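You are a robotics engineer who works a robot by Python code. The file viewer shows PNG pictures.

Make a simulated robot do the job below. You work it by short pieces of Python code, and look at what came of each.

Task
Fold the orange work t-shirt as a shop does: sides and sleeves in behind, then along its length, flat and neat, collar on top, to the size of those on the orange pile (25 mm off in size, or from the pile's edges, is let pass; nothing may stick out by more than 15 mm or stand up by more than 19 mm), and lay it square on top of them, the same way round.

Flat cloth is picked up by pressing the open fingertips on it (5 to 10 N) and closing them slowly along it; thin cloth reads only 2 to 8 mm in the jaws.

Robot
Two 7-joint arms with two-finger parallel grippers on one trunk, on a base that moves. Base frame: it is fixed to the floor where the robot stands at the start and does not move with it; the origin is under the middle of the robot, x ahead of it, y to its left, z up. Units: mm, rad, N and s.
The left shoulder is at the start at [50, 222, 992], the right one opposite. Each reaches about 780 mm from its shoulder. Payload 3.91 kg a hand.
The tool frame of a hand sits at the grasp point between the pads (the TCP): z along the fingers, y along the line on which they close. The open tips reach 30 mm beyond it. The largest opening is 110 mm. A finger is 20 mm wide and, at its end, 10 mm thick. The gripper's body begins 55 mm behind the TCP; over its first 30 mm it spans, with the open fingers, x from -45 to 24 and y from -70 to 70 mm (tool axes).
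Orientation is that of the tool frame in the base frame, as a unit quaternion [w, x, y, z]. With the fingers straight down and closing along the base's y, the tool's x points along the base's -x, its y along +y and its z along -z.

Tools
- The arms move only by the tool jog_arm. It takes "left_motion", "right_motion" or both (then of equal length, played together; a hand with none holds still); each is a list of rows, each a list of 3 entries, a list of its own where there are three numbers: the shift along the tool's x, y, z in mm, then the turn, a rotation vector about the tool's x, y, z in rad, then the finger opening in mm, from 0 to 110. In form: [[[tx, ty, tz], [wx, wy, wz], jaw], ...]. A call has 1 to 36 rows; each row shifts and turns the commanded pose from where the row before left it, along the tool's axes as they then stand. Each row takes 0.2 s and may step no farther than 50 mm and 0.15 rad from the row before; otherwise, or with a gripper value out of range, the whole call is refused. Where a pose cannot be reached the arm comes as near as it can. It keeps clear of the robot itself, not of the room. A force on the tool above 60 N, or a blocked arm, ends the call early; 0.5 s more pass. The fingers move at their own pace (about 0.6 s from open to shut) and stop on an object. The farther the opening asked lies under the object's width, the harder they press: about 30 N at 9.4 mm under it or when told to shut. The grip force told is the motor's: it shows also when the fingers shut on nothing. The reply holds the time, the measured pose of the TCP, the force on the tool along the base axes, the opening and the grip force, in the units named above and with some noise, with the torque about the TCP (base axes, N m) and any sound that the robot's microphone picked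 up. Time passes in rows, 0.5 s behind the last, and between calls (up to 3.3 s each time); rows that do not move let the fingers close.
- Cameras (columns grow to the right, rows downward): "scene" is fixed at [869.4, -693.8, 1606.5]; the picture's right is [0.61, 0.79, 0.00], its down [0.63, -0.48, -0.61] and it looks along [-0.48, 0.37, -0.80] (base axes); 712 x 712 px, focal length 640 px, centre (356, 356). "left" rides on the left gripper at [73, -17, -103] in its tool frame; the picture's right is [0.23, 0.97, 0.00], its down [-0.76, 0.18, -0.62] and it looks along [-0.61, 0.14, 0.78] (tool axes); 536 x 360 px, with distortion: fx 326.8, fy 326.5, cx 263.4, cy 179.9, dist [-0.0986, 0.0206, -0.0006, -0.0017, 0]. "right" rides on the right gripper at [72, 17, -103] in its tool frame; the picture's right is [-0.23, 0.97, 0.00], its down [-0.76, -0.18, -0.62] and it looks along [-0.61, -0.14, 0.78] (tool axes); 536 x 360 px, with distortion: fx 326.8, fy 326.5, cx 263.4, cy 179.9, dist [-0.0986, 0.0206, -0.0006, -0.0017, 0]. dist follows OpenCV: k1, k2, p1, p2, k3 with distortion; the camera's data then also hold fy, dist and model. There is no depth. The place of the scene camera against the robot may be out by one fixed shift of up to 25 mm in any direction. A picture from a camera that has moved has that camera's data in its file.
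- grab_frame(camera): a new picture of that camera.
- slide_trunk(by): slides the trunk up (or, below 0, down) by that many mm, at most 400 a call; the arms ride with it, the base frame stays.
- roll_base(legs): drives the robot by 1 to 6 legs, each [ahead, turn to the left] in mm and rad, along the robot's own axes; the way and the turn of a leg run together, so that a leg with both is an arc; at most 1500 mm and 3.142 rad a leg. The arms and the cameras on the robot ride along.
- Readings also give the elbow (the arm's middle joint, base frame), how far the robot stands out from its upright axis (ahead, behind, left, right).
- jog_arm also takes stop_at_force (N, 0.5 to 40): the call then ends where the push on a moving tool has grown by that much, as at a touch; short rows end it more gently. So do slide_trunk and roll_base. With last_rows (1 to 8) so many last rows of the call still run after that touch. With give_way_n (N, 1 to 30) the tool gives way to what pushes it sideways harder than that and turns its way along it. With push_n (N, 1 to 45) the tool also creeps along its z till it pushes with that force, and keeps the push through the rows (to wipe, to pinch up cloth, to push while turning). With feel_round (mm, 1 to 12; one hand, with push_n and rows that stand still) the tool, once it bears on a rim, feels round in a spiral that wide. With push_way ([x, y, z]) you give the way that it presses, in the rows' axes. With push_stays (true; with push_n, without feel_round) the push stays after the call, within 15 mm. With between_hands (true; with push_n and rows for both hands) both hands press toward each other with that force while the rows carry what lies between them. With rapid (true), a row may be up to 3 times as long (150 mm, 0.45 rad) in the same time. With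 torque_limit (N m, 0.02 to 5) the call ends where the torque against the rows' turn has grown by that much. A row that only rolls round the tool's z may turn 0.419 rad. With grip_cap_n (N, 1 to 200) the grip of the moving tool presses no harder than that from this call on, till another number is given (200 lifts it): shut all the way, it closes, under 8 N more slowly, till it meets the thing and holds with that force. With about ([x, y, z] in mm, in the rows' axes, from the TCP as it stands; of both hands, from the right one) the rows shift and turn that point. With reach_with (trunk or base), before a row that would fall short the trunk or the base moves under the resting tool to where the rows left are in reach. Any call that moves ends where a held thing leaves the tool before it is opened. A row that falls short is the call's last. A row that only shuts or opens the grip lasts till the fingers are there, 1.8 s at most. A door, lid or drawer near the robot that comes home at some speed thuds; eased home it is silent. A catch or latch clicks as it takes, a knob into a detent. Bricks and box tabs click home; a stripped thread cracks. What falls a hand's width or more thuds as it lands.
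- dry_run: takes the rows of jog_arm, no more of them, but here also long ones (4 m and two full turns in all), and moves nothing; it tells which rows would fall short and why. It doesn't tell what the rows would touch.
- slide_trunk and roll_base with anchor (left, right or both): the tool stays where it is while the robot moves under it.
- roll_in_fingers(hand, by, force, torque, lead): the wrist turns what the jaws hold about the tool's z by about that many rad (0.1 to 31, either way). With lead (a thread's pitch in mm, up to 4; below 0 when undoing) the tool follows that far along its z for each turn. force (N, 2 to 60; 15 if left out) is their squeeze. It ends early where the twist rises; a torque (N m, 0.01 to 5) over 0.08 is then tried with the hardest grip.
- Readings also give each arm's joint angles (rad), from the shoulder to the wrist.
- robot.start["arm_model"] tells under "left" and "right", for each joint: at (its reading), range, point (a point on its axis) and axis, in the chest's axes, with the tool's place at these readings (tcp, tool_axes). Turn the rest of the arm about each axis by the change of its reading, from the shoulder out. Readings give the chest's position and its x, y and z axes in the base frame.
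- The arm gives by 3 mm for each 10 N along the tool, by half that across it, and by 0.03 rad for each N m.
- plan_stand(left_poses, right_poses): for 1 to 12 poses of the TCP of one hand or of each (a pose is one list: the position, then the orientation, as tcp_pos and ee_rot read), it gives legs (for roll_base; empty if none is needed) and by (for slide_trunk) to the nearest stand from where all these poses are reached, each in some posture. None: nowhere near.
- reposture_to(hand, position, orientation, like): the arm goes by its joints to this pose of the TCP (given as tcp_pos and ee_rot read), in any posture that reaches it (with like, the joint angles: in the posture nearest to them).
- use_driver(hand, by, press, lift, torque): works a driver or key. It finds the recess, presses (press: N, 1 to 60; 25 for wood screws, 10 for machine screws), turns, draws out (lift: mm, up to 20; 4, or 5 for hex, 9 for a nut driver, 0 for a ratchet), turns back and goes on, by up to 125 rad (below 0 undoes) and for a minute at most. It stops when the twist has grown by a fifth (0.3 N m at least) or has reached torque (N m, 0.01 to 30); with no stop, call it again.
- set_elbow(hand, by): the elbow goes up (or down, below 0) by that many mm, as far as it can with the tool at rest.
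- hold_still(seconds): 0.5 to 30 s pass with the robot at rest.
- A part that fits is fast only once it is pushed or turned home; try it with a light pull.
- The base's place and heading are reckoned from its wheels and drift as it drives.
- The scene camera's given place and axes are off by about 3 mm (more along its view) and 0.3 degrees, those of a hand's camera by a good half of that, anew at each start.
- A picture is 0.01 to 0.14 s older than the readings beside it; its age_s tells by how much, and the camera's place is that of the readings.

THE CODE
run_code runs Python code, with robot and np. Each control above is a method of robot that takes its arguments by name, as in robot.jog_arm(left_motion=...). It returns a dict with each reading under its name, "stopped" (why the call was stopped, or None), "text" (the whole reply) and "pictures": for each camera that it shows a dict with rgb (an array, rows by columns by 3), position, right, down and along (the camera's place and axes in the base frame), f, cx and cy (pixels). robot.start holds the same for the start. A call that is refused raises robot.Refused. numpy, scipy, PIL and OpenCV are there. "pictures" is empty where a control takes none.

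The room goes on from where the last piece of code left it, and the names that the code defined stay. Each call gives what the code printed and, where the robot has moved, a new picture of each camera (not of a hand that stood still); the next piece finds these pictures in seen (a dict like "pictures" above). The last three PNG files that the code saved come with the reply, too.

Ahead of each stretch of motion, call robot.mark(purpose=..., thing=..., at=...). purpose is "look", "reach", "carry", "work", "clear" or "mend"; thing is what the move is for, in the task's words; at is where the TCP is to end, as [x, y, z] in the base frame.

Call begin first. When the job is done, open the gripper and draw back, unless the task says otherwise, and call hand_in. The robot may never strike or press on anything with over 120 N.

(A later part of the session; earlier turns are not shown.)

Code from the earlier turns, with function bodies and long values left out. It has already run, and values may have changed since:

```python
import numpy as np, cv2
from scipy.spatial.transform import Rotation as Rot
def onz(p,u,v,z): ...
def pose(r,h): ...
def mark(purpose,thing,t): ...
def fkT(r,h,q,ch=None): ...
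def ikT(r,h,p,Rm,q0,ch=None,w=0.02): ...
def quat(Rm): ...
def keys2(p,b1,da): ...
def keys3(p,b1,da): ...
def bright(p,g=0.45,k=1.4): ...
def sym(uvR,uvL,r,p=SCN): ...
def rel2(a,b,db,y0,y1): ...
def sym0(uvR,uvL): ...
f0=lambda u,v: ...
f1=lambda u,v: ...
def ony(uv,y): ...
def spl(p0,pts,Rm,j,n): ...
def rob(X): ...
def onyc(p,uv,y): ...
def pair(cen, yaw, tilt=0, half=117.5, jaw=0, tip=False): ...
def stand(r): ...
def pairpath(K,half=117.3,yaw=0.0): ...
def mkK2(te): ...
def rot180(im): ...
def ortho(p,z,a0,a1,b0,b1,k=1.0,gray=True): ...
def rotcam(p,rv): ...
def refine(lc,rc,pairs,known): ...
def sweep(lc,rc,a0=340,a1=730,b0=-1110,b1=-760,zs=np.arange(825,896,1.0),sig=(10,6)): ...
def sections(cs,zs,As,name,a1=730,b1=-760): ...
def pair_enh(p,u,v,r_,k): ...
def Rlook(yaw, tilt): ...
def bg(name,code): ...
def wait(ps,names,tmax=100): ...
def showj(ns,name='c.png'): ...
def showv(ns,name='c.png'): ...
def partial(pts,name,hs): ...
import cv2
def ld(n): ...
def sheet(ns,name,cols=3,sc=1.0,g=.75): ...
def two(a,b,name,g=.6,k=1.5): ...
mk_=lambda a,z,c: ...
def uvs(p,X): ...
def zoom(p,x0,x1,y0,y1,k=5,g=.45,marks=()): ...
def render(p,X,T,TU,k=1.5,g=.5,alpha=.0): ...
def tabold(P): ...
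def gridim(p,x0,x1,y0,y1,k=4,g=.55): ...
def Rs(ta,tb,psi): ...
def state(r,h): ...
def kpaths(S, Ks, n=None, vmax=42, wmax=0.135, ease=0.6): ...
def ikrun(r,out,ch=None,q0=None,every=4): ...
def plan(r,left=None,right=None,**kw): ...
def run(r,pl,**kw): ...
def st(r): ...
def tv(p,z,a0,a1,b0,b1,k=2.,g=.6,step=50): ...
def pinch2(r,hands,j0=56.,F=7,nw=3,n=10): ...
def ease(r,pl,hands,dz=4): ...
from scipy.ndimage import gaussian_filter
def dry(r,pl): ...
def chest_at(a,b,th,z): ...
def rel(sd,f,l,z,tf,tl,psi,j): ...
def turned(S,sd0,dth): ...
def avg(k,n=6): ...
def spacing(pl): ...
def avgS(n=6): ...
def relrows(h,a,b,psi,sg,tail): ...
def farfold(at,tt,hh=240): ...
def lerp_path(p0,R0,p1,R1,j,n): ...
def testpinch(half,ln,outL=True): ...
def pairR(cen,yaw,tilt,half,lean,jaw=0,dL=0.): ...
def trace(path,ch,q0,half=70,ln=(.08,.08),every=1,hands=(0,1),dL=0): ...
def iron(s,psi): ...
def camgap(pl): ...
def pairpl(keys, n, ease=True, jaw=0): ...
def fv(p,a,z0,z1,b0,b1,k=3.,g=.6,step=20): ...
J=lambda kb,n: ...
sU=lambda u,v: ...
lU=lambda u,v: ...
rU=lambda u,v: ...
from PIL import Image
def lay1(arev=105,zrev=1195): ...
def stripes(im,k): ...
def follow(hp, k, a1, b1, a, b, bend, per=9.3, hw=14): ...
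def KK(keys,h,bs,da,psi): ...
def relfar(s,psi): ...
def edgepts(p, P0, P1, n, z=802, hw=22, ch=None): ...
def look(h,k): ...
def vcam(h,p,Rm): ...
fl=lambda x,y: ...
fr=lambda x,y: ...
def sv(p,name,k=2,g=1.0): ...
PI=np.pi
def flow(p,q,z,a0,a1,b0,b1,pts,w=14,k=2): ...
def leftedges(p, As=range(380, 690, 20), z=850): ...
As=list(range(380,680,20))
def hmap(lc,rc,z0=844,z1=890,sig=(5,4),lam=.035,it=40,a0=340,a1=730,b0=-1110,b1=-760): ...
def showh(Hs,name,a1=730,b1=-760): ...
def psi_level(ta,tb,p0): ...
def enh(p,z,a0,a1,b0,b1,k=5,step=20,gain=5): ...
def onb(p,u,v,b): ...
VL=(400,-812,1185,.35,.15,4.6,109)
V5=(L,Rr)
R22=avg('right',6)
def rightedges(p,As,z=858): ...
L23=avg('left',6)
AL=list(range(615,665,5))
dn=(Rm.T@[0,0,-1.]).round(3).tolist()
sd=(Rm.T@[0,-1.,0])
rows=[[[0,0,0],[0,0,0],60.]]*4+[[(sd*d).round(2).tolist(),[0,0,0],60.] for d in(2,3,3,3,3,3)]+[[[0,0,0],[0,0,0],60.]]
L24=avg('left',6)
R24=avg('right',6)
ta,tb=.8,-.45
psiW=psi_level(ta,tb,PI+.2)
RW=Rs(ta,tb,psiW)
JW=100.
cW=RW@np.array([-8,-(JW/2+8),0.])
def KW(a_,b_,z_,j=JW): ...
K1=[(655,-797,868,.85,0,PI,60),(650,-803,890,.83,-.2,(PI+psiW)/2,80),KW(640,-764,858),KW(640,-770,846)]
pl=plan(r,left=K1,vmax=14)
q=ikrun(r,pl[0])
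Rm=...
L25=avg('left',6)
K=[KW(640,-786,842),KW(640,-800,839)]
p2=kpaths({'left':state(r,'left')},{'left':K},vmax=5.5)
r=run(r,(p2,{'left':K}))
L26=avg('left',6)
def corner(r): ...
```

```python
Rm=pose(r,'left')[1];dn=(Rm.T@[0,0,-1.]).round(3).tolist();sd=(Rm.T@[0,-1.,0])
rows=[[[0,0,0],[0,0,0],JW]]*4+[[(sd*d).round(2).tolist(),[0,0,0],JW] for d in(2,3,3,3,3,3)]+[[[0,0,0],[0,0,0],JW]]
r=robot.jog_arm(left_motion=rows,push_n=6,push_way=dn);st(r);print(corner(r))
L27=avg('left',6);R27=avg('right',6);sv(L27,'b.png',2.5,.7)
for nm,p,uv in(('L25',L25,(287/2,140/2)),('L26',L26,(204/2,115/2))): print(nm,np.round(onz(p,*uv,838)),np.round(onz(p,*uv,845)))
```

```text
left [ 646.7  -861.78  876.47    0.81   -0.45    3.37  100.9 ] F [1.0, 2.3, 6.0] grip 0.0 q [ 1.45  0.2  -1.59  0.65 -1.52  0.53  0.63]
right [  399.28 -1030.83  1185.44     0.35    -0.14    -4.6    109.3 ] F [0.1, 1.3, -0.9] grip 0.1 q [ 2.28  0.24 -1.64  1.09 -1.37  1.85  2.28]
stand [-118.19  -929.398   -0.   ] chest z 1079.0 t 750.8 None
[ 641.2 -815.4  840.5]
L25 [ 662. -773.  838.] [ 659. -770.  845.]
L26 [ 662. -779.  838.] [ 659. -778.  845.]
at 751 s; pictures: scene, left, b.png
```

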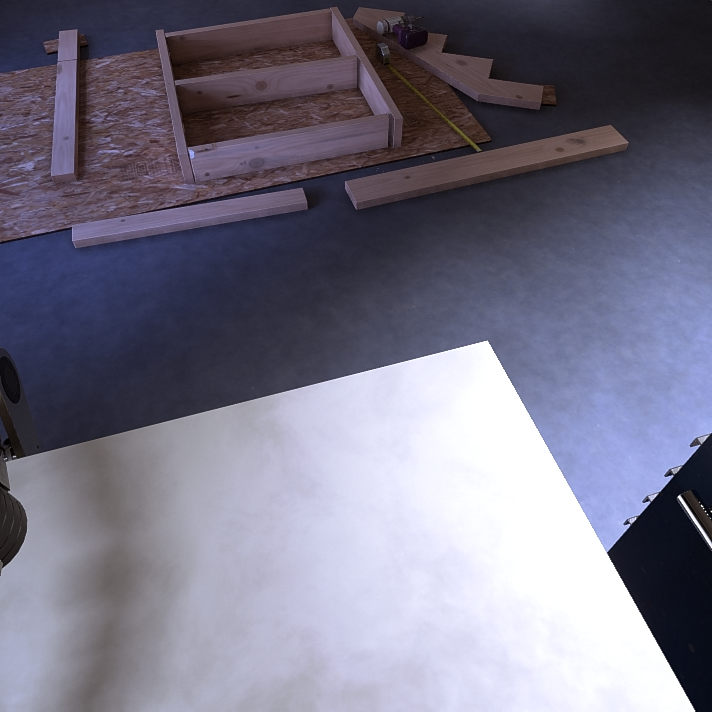

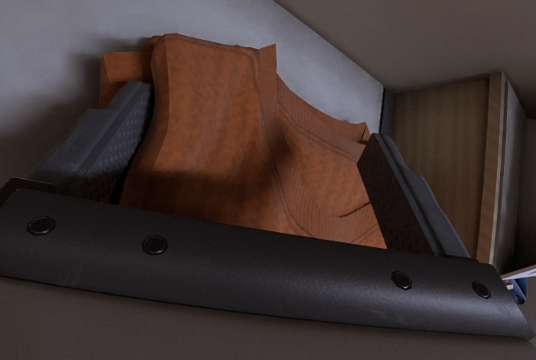

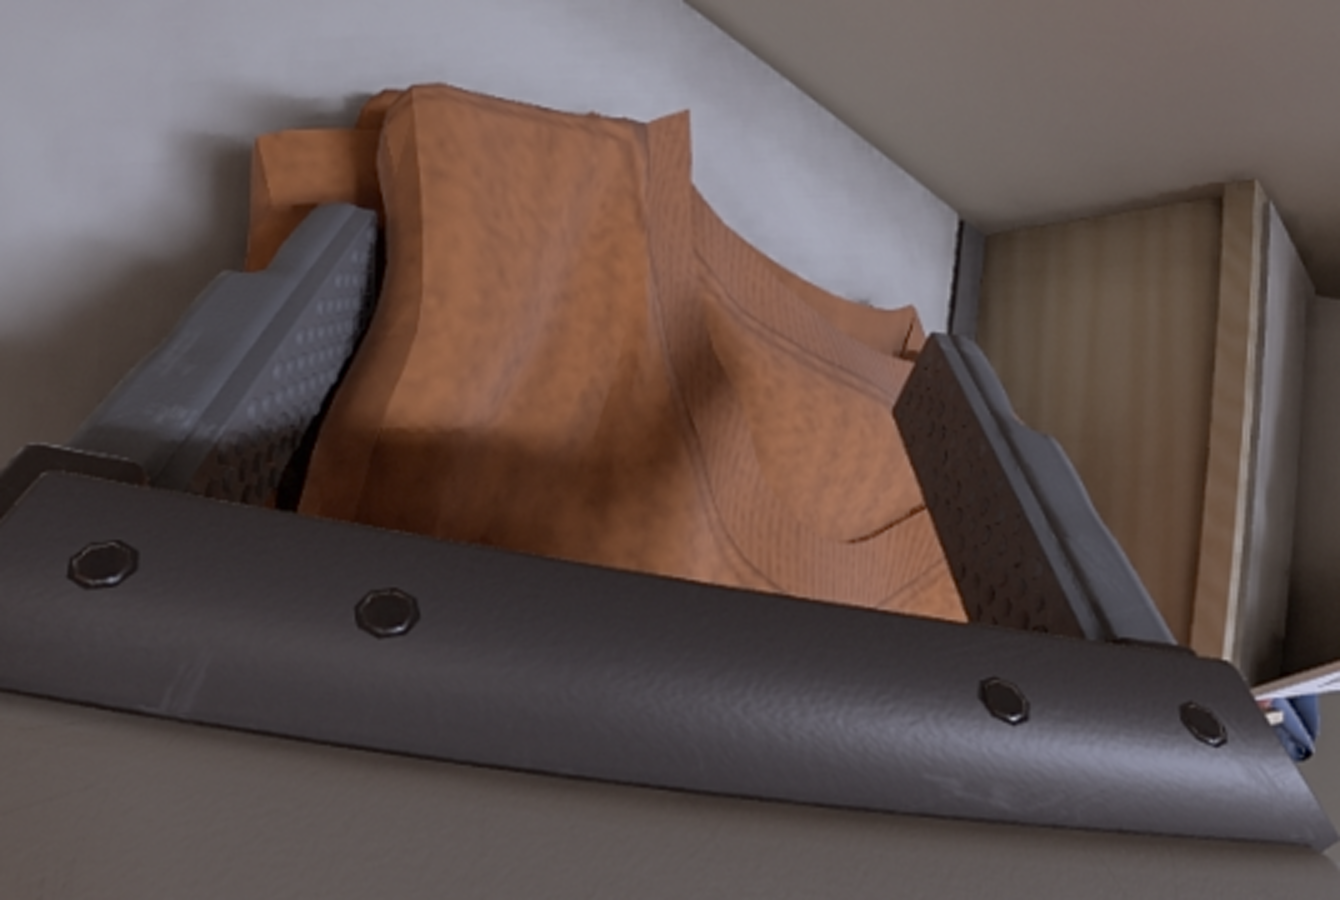

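```python
R27b=avg('right',6)
Image.fromarray(np.hstack([tv(p,850,330,730,-1120,-750,k=2.1,g=.7,step=20) for p in(R24,R27b)])).save('a.png')
flow(R24,R27b,850,300,760,-1140,-730,[(468,-895,26),(468,-985,26),(550,-978,26),(428,-1010,26),(428,-865,26),(688,-1012,26),(372,-1050,26),(372,-820,26)],w=12)
Image.fromarray(np.hstack([cv2.resize(np.clip(255*(p['rgb']/200.)**.8,0,255).astype(np.uint8)[0:200,120:420],None,fx=2.7,fy=2.7,interpolation=cv2.INTER_CUBIC) for p in(R24,R27b)])).save('b.png')
print(R24['position'],R27b['position'])
```

```text
(468,-895): da -6.5 db -7.0  c 0.98
(468,-985): da -12.5 db -7.0  c 0.99
(550,-978): da -12.5 db -13.0  c 0.98
(428,-1010): da -15.0 db -4.0  c 0.98
(428,-865): da -3.0 db -4.0  c 0.98
(688,-1012): da -14.0 db -23.0  c 0.95
(372,-1050): da -15.5 db 0.0  c 0.94
(372,-820): da 0.0 db -0.5  c 0.98
[  344.43030772 -1085.47756797  1317.7       ] [  344.84152723 -1085.44759281  1317.6       ]
at 751 s; pictures: a.png, b.png
```

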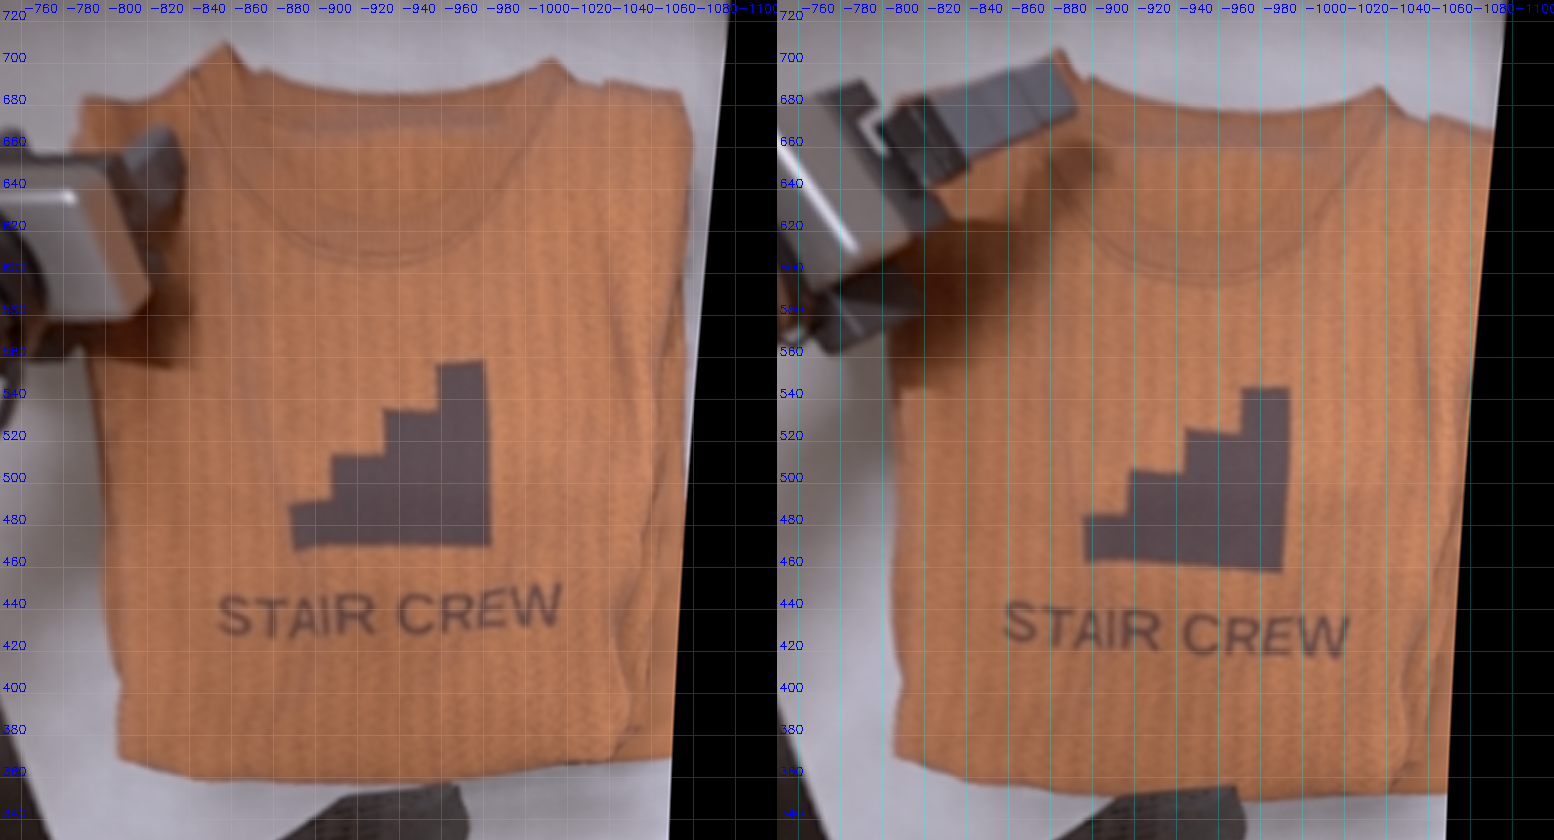

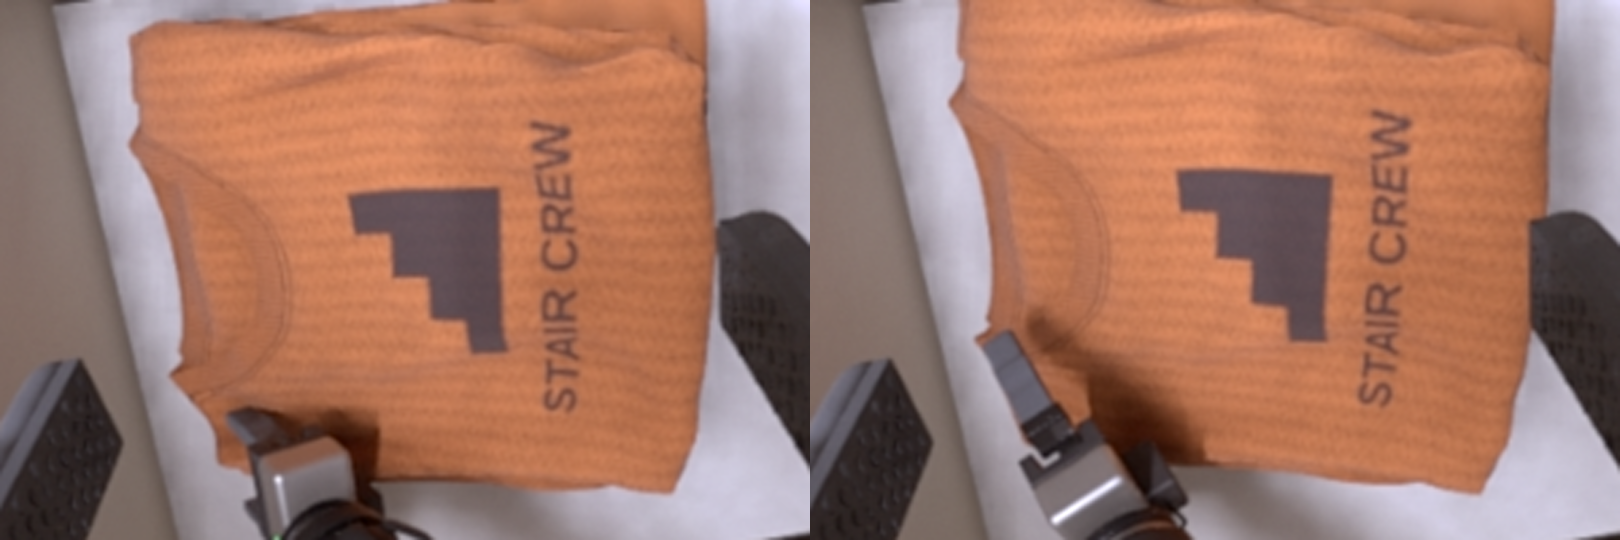

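```python
mark('mend','orange pile (draw it back to its place)',(626,-832,895))
Rm=pose(r,'left')[1];dn=(Rm.T@[0,0,-1.]).round(3).tolist();sd=(Rm.T@[0,1.,0])
rows=[[[0,0,0],[0,0,0],JW]]*1+[[(sd*d).round(2).tolist(),[0,0,0],JW] for d in(2,3,3,3,3,3,2)]+[[[0,0,0],[0,0,0],JW]]
r=robot.jog_arm(left_motion=rows,push_n=6,push_way=dn);st(r);print(corner(r))
L28=avg('left',6);R28=avg('right',6)
FPp=[(468,-895,26),(468,-985,26),(550,-978,26),(428,-1010,26),(428,-865,26),(688,-1012,26),(372,-1050,26),(372,-820,26)]
flow(R24,R28,850,300,760,-1140,-730,FPp,w=12)
Image.fromarray(np.hstack([tv(p,850,330,730,-1120,-750,k=2.1,g=.7,step=20) for p in(R24,R28)])).save('a.png')
sv(L28,'b.png',2,.7)
```

```text
left [ 645.84 -844.78  865.36    0.8    -0.45    3.38  101.2 ] F [-0.6, 0.2, 1.4] grip 0.0 q [ 1.43  0.24 -1.57  0.65 -1.49  0.53  0.57]
right [  399.72 -1030.89  1185.24     0.35    -0.14    -4.6    109.3 ] F [0.0, 1.3, -0.9] grip 0.0 q [ 2.28  0.24 -1.64  1.09 -1.37  1.85  2.28]
stand [-118.19  -929.398   -0.   ] chest z 1079.0 t 753.1 None
[ 640.  -798.5  829. ]
(468,-895): da -6.5 db -7.0  c 0.98
(468,-985): da -12.5 db -7.0  c 0.99
(550,-978): da -12.5 db -12.5  c 0.98
(428,-1010): da -15.0 db -4.0  c 0.98
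(428,-865): da -3.0 db -4.0  c 0.98
(688,-1012): da -14.0 db -23.0  c 0.95
(372,-1050): da -15.5 db 0.0  c 0.94
(372,-820): da 0.0 db -0.5  c 0.98
at 753 s; pictures: scene, left, a.png, b.png
```

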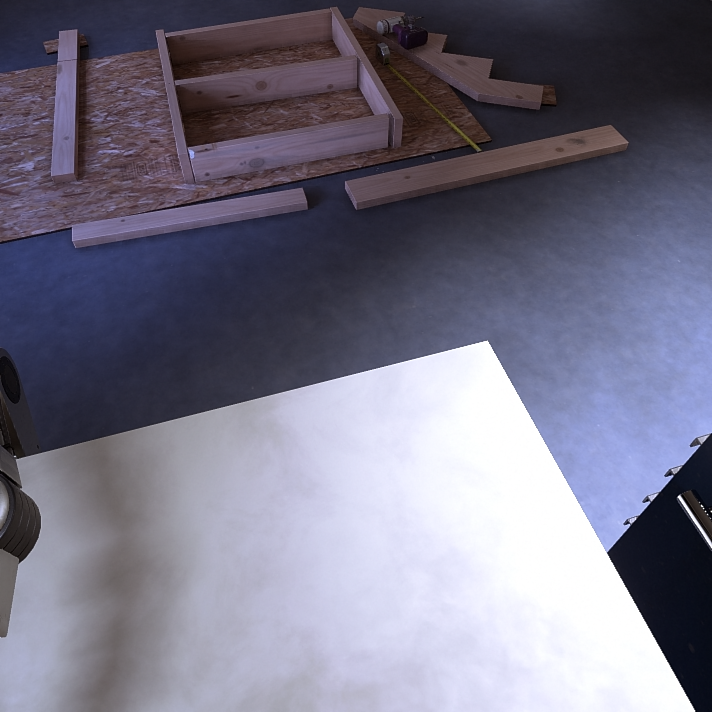

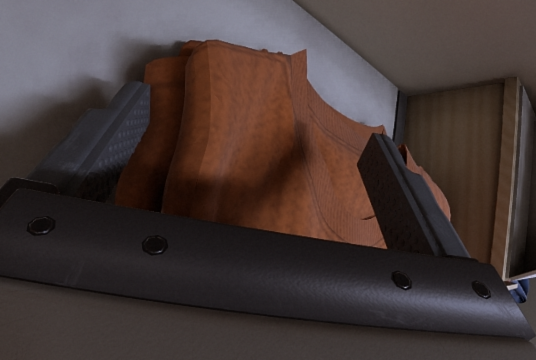

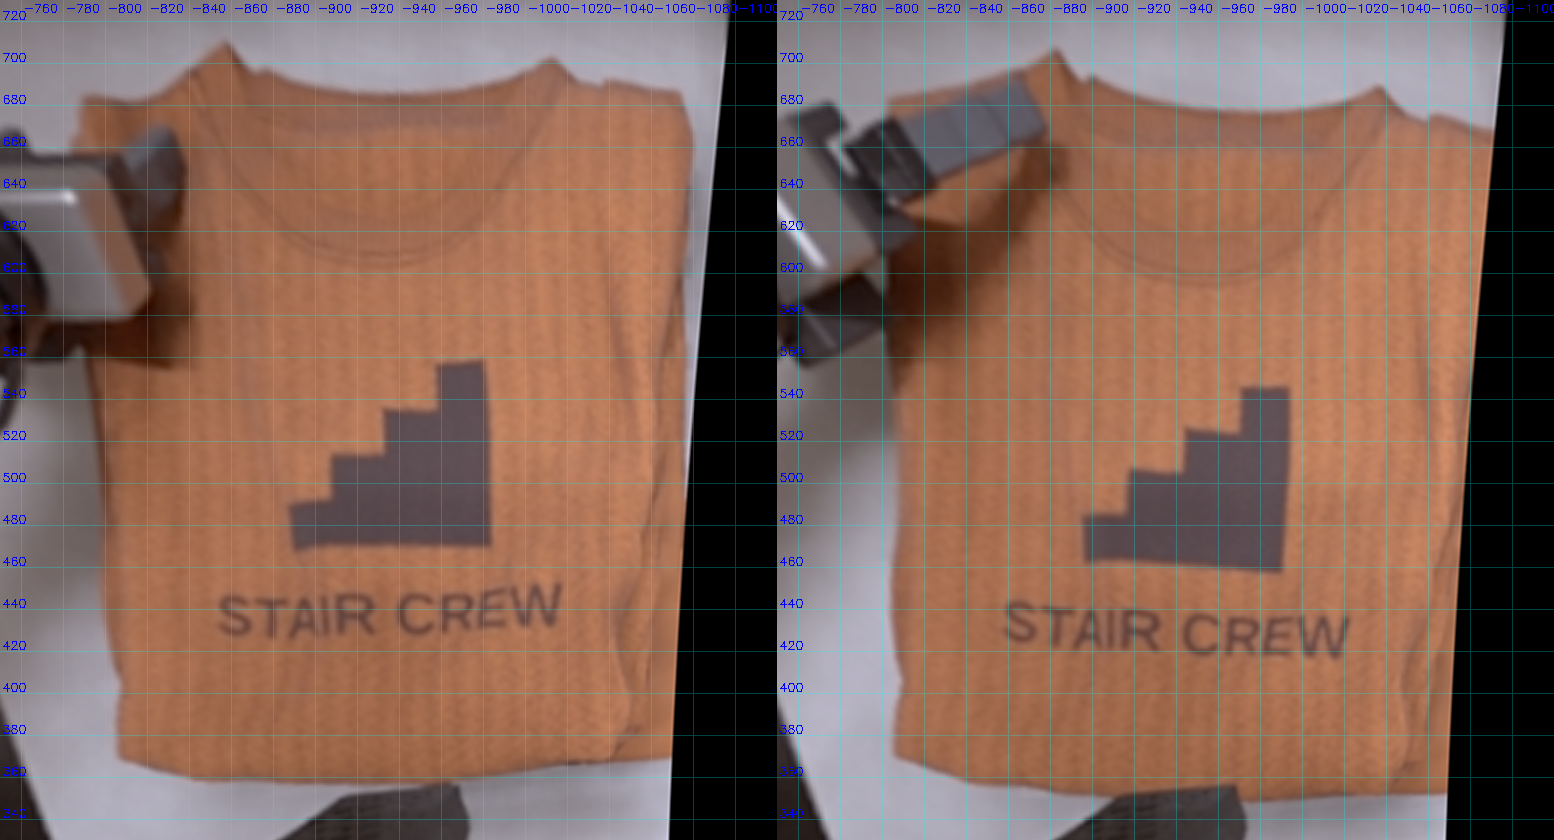

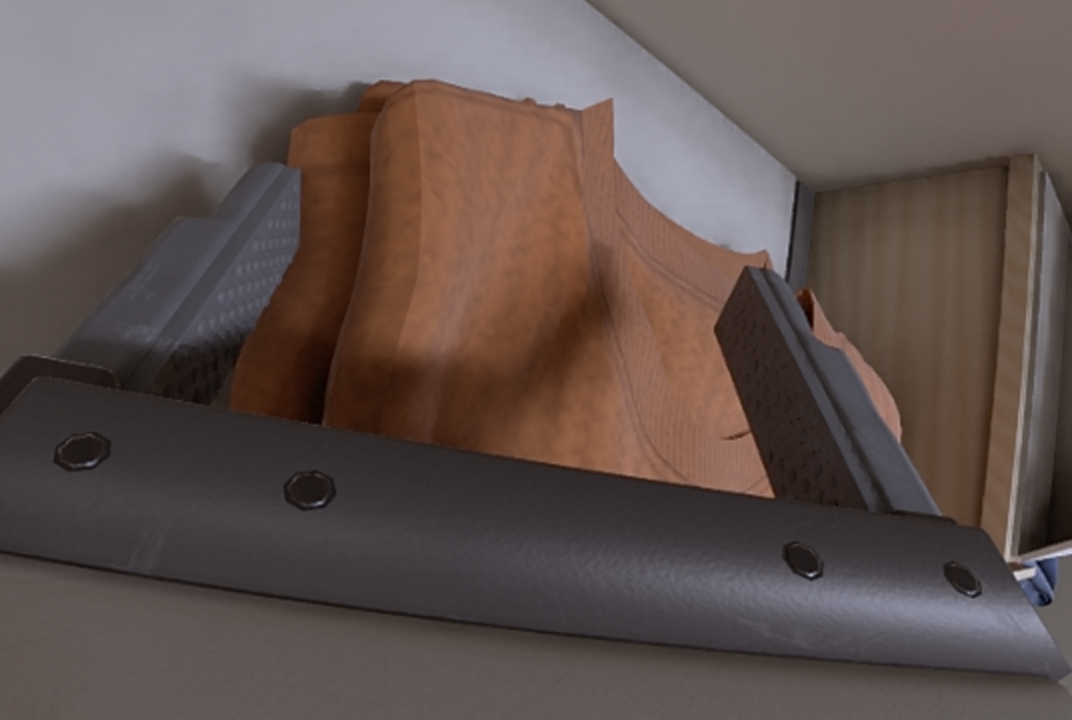

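```python
s=state(r,'left')
KLs=[KW(639,-786,833),KW(634,-772,862),(540,-810,1010,.62,-.15,3.9,105),VL]
sr=state(r,'right')
KRs=[(405,-1035,1175,.34,-.14,-4.61,100),(420,-1050,1130,.31,-.13,-4.63,70),(465,-1088,990,.23,-.1,-4.69,15),(484,-1103,915,.2,-.08,-4.71,0)]
pl=plan(r,left=KLs,right=KRs,vmax=40);ikrun(r,pl[0]);dry(r,pl)
for p,Rm,j in pl[0]['left'][:6]: print(np.round(p+30*Rm[:,2]+Rm@[-8,-(j/2+8),0]))
```

```text
left 19 rows, worst err 0.0 end q [ 2.29  0.29 -1.66  1.13 -1.36  1.84  2.26] min elbow 0.69 j5 -1.68..-1.36 j7 0.57..2.26
right 19 rows, worst err 0.0 end q [ 1.8   0.42 -1.81  1.15 -1.51  1.43  2.29] min elbow 1.10 j5 -1.51..-1.37 j7 2.29..2.33
every row is in reach
[ 639. -786.  833.]
[ 638. -779.  841.]
[ 635. -773.  855.]
[ 631. -771.  870.]
[ 619. -769.  886.]
[ 600. -768.  903.]
at 753 s; pictures: scene
```

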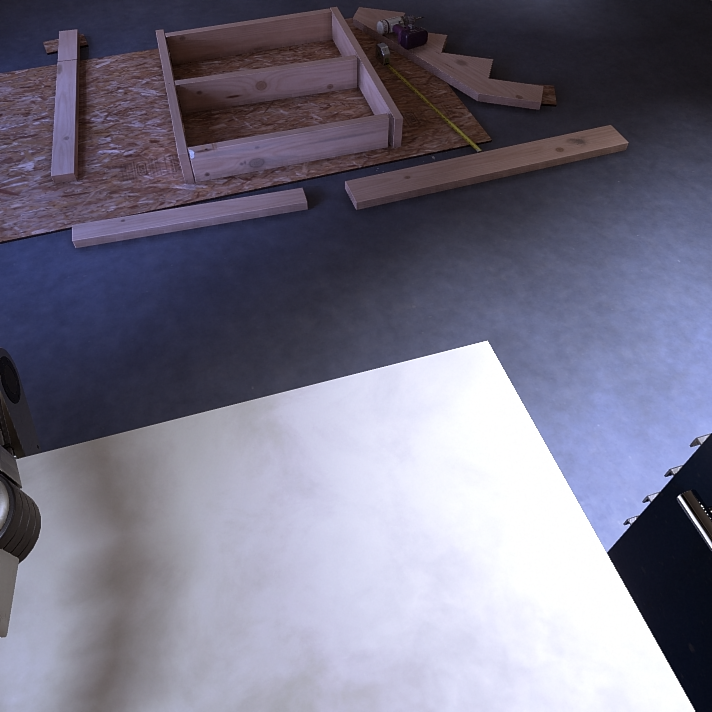

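```python
mark('mend','orange pile (push it back to its place)',(478,-1101,944))
r=run(r,pl,grip_cap_n=200);st(r)
L29=avg('left',8);R29=avg('right',6)
Image.fromarray(np.hstack([tv(p,850,330,730,-1130,-750,k=2.1,g=.7,step=20) for p in(V5[0],L29)])).save('a.png')
sv(R29,'b.png',2.5,.8);print(R29['position'])
```

```text
left [ 399.01 -810.88 1184.      0.36    0.15    4.6   107.  ] F [-0.1, 0.5, 0.5] grip 0.0 q [ 2.29  0.3  -1.66  1.14 -1.36  1.84  2.26]
right [  483.54 -1103.23   915.32     0.2     -0.09    -4.71     0.  ] F [0.9, 0.7, 0.6] grip 23.7 q [ 1.79  0.42 -1.79  1.16 -1.54  1.44  2.3 ]
stand [-118.19  -929.398   -0.   ] chest z 1078.8 t 757.5 None
[  440.69097201 -1164.35167341  1049.1       ]
at 757 s; pictures: scene, right, left, a.png, b.png
```

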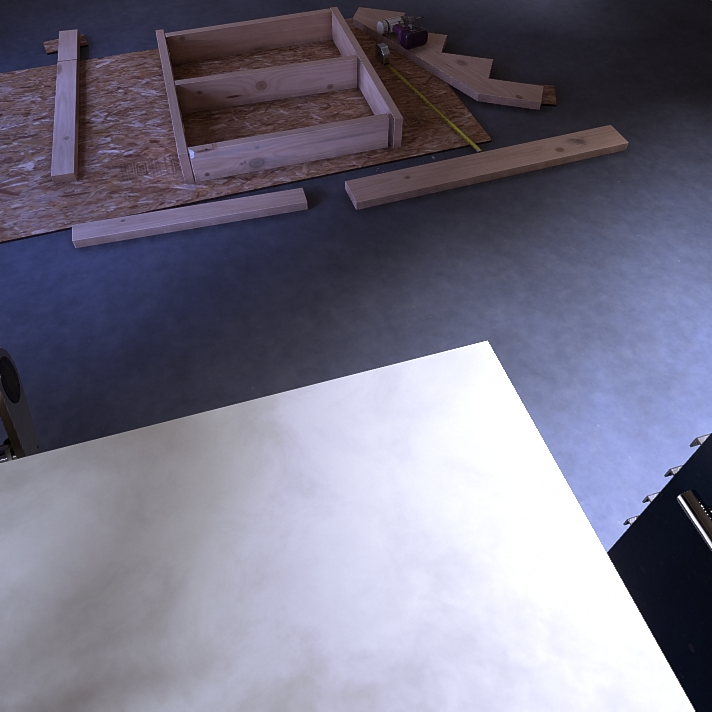

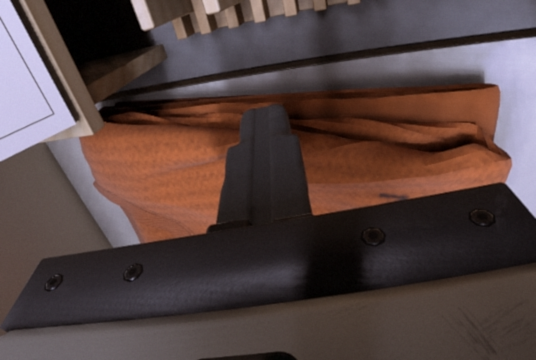

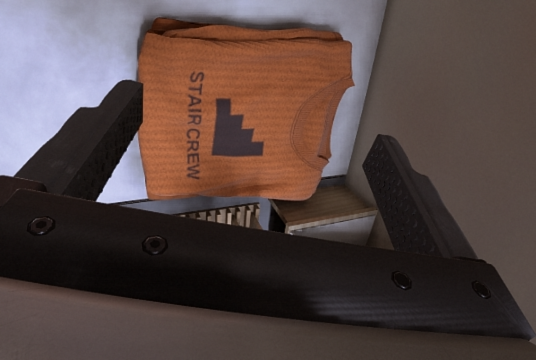

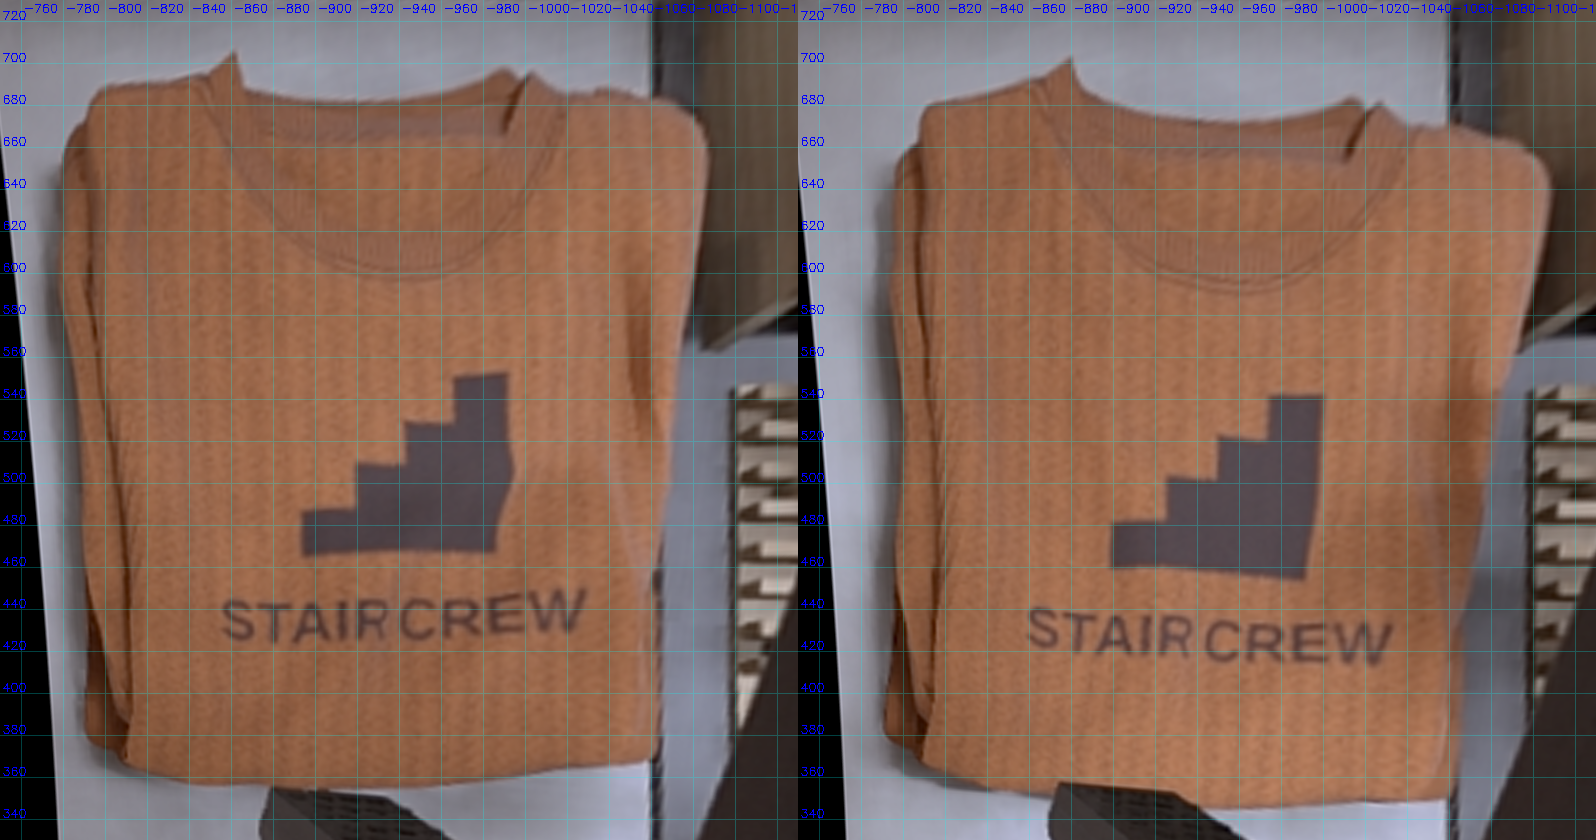

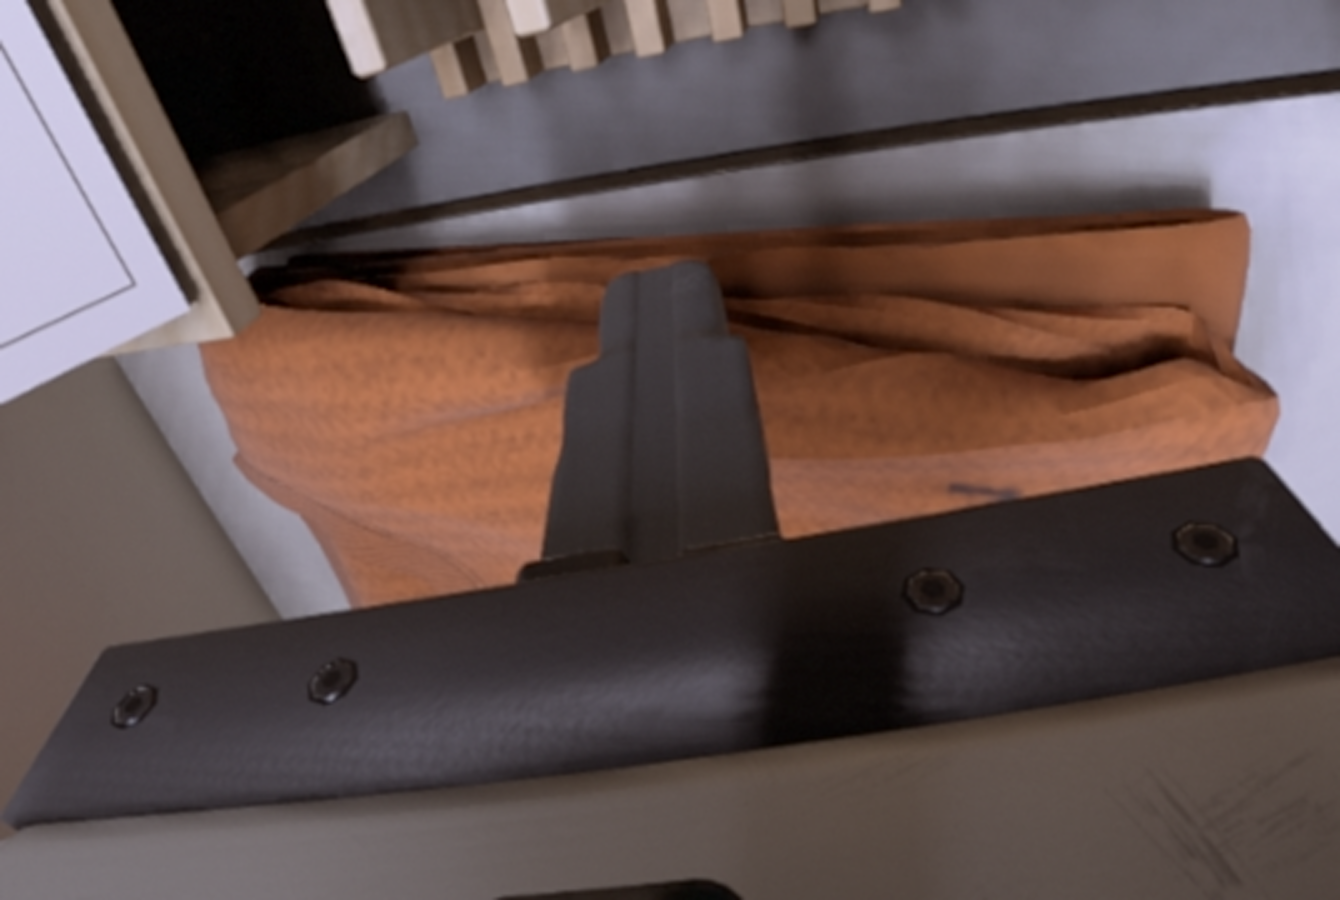

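```python
o=(.2,-.08,-4.71,0)
pl=plan(r,right=[(485,-1103,850)+o,(486,-1101,821)+o],vmax=22);ikrun(r,pl[0])
r=run(r,pl,stop_at_force=None) if False else run(r,pl)
K=[(487,-1092,820)+o,(497,-1086.5,820)+o]
p2=kpaths({'right':np.r_[state(r,'right')[:6],0]},{'right':K},vmax=3.5)
r=run(r,(p2,{'right':K}));st(r)
L30=avg('left',6);R30=avg('right',6)
def rigid(p,q,pts,z=850,w=13,s=28,k=2,box=(300,760,-1150,-730)):
    a0,a1,b0,b1=box;ims=[]
    for c in(p,q):
        g=np.log(np.maximum(ortho(c,z,a0,a1,b0,b1,k)@[.5,.4,.1],0)+8);g=gaussian_filter(g,k*.8)-gaussian_filter(g,k*6);ims.append(g.astype(np.float32))
    A=[];B=[]
    for a_,b_ in pts:
        y=int((a1-a_)*k);x=int((b1-b_)*k);W=w*k;S=s*k
        T=ims[0][y-W:y+W,x-W:x+W];y0=max(0,y-W-S);x0=max(0,x-W-S);I=ims[1][y0:y+W+S,x0:x+W+S]
        m=cv2.matchTemplate(I,T,cv2.TM_CCOEFF_NORMED);j,i=np.unravel_index(m.argmax(),m.shape)
        da,db=-(y0+j-(y-W))/k,-(x0+i-(x-W))/k;print((a_,b_),da,db,round(float(m.max()),2))
        if m.max()>.8: A+=[[1,0,-(b_+933)],[0,1,a_-523]];B+=[da,db]
    x=np.linalg.lstsq(np.array(A,float),np.array(B),rcond=None)[0];print('centre da %.1f db %.1f turn %.3f'%tuple(x));return x
PP=[(378,-797),(694,-988),(428,-865),(428,-1015)]
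rigid(V5[0],L29,PP);rigid(V5[0],L30,PP)
sv(R30,'b.png',2,.8)
```

```text
right 6 rows, worst err 0.0 end q [ 1.63  0.41 -1.84  1.14 -1.61  1.27  2.33] min elbow 1.14 j5 -1.61..-1.54 j7 2.30..2.33
left [ 399.5  -810.91 1184.62    0.36    0.15    4.6   107.  ] F [0.1, 0.1, -1.7] grip 0.1 q [ 2.29  0.29 -1.66  1.13 -1.36  1.84  2.26]
right [  496.57 -1086.37   820.61     0.2     -0.08    -4.71     0.  ] F [-1.3, -1.9, 0.0] grip 23.2 q [ 1.63  0.34 -1.86  1.05 -1.58  1.26  2.3 ]
stand [-118.19  -929.398   -0.   ] chest z 1077.8 t 761.1 None
(378, -797) 1.0 -0.5 0.91
(694, -988) -13.5 -23.0 0.94
(428, -865) -3.5 -3.0 0.96
(428, -1015) -16.0 -3.0 0.97
centre da -9.3 db -10.4 turn -0.075
(378, -797) 2.5 9.0 0.92
(694, -988) -6.0 -4.5 0.94
(428, -865) 0.0 8.0 0.98
(428, -1015) -8.0 8.0 0.98
centre da -3.6 db 3.2 turn -0.046
at 761 s; pictures: scene, right, b.png
```

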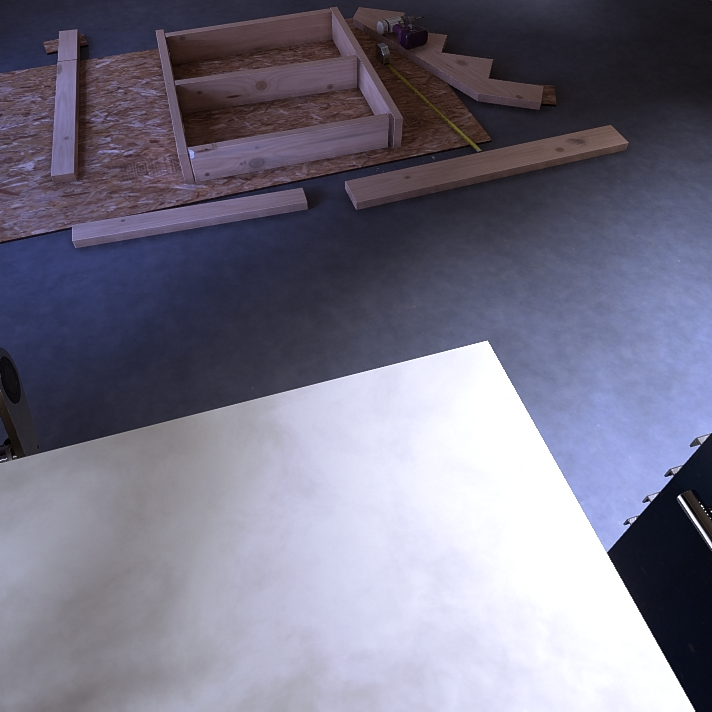

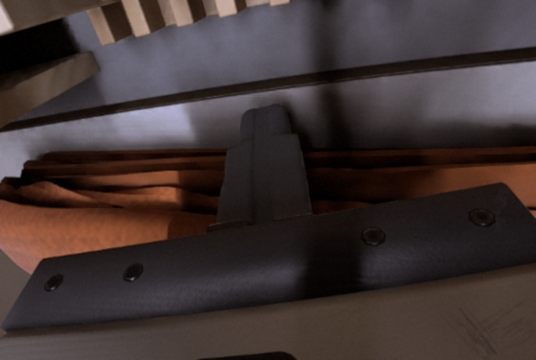

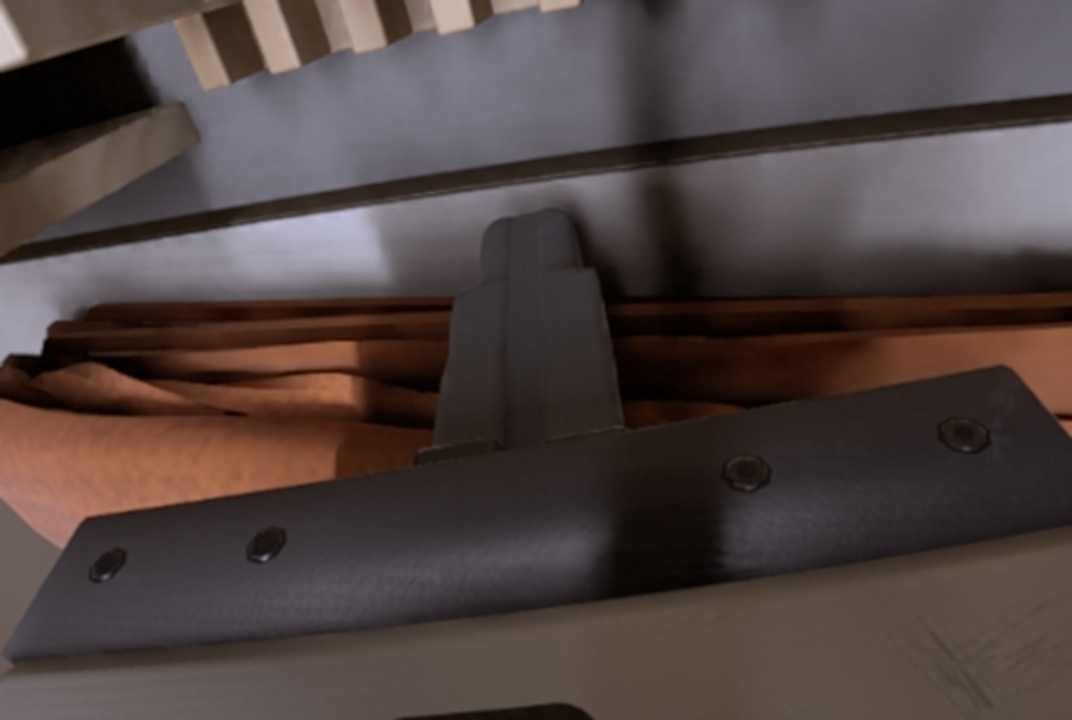

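```python
VR=(400,-1035,1185,.35,-.2,-4.6,109)
pl=plan(r,right=[(495,-1097,823)+o,(490,-1102,880)+o,(460,-1085,1010,.25,-.12,-4.68,50),VR],vmax=38);ikrun(r,pl[0])
mark('clear','orange pile',(390,-1029,1213))
r=run(r,pl);st(r)
L=avg('left',10);Rr=avg('right',10);V6=(L,Rr)
xp=rigid(V5[0],L,PP[:2]+PP[2:])
def topile(p,x):
    # the same camera, told in the frame in which the pile stands as it first stood
    q=dict(p);Rz=Rot.from_rotvec([0,0,-x[2]]).as_matrix();c=np.array([523,-933,0.])
    q['position']=Rz@(p['position']-c-[x[0],x[1],0])+c
    for k in('right','down','along'): q[k]=Rz@p[k]
    return q
Lp,Rp=topile(L,xp),topile(Rr,xp)
Image.fromarray(np.hstack([tv(p,856,330,730,-1110,-750,k=2.2,g=.7,step=20) for p in(Lp,Rp)])).save('a.png')
cs,zs=sweep(Lp,Rp,sig=(10,6),zs=np.arange(825,906,1.))
sections(cs,zs,[390,415,440,470,510,560,610,650],'b.png')
print(As);print(np.round(leftedges(Lp,As),1));AR=list(range(380,690,20));print(np.round(rightedges(Rp,AR),1))
```

```text
right 14 rows, worst err 0.0 end q [ 2.29  0.21 -1.66  1.07 -1.38  1.88  2.26] min elbow 1.07 j5 -1.58..-1.38 j7 2.26..2.33
left [ 399.5  -810.88 1184.59    0.35    0.15    4.6   107.  ] F [0.6, -0.3, -0.1] grip 0.0 q [ 2.29  0.29 -1.66  1.14 -1.36  1.84  2.26]
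right [  400.84 -1034.41  1185.08     0.35    -0.2     -4.6    108.5 ] F [-0.5, 0.6, -2.2] grip 0.1 q [ 2.34  0.2  -1.76  1.07 -1.3   1.82  2.25]
stand [-118.19  -929.398   -0.   ] chest z 1078.3 t 764.4 None
(378, -797) 3.0 9.0 0.93
(694, -988) -6.0 -4.5 0.95
(428, -865) 0.0 7.5 0.98
(428, -1015) -7.5 8.0 0.98
centre da -3.4 db 3.1 turn -0.046
[380, 400, 420, 440, 460, 480, 500, 520, 540, 560, 580, 600, 620, 640, 660]
[-791.9 -791.6 -792.4 -791.9 -770.6 -788.9 -788.6 -787.9 -785.4 -781.4 -777.9 -776.9 -775.4 -775.9 -784.6]
[-1078.1 -1077.9 -1077.1 -1076.9 -1076.9 -1076.9 -1076.6 -1076.4 -1076.4 -1076.6 -1076.1 -1076.1 -1078.1 -1078.6 -1079.6 -1072.9]
at 764 s; pictures: scene, right, a.png, b.png
```

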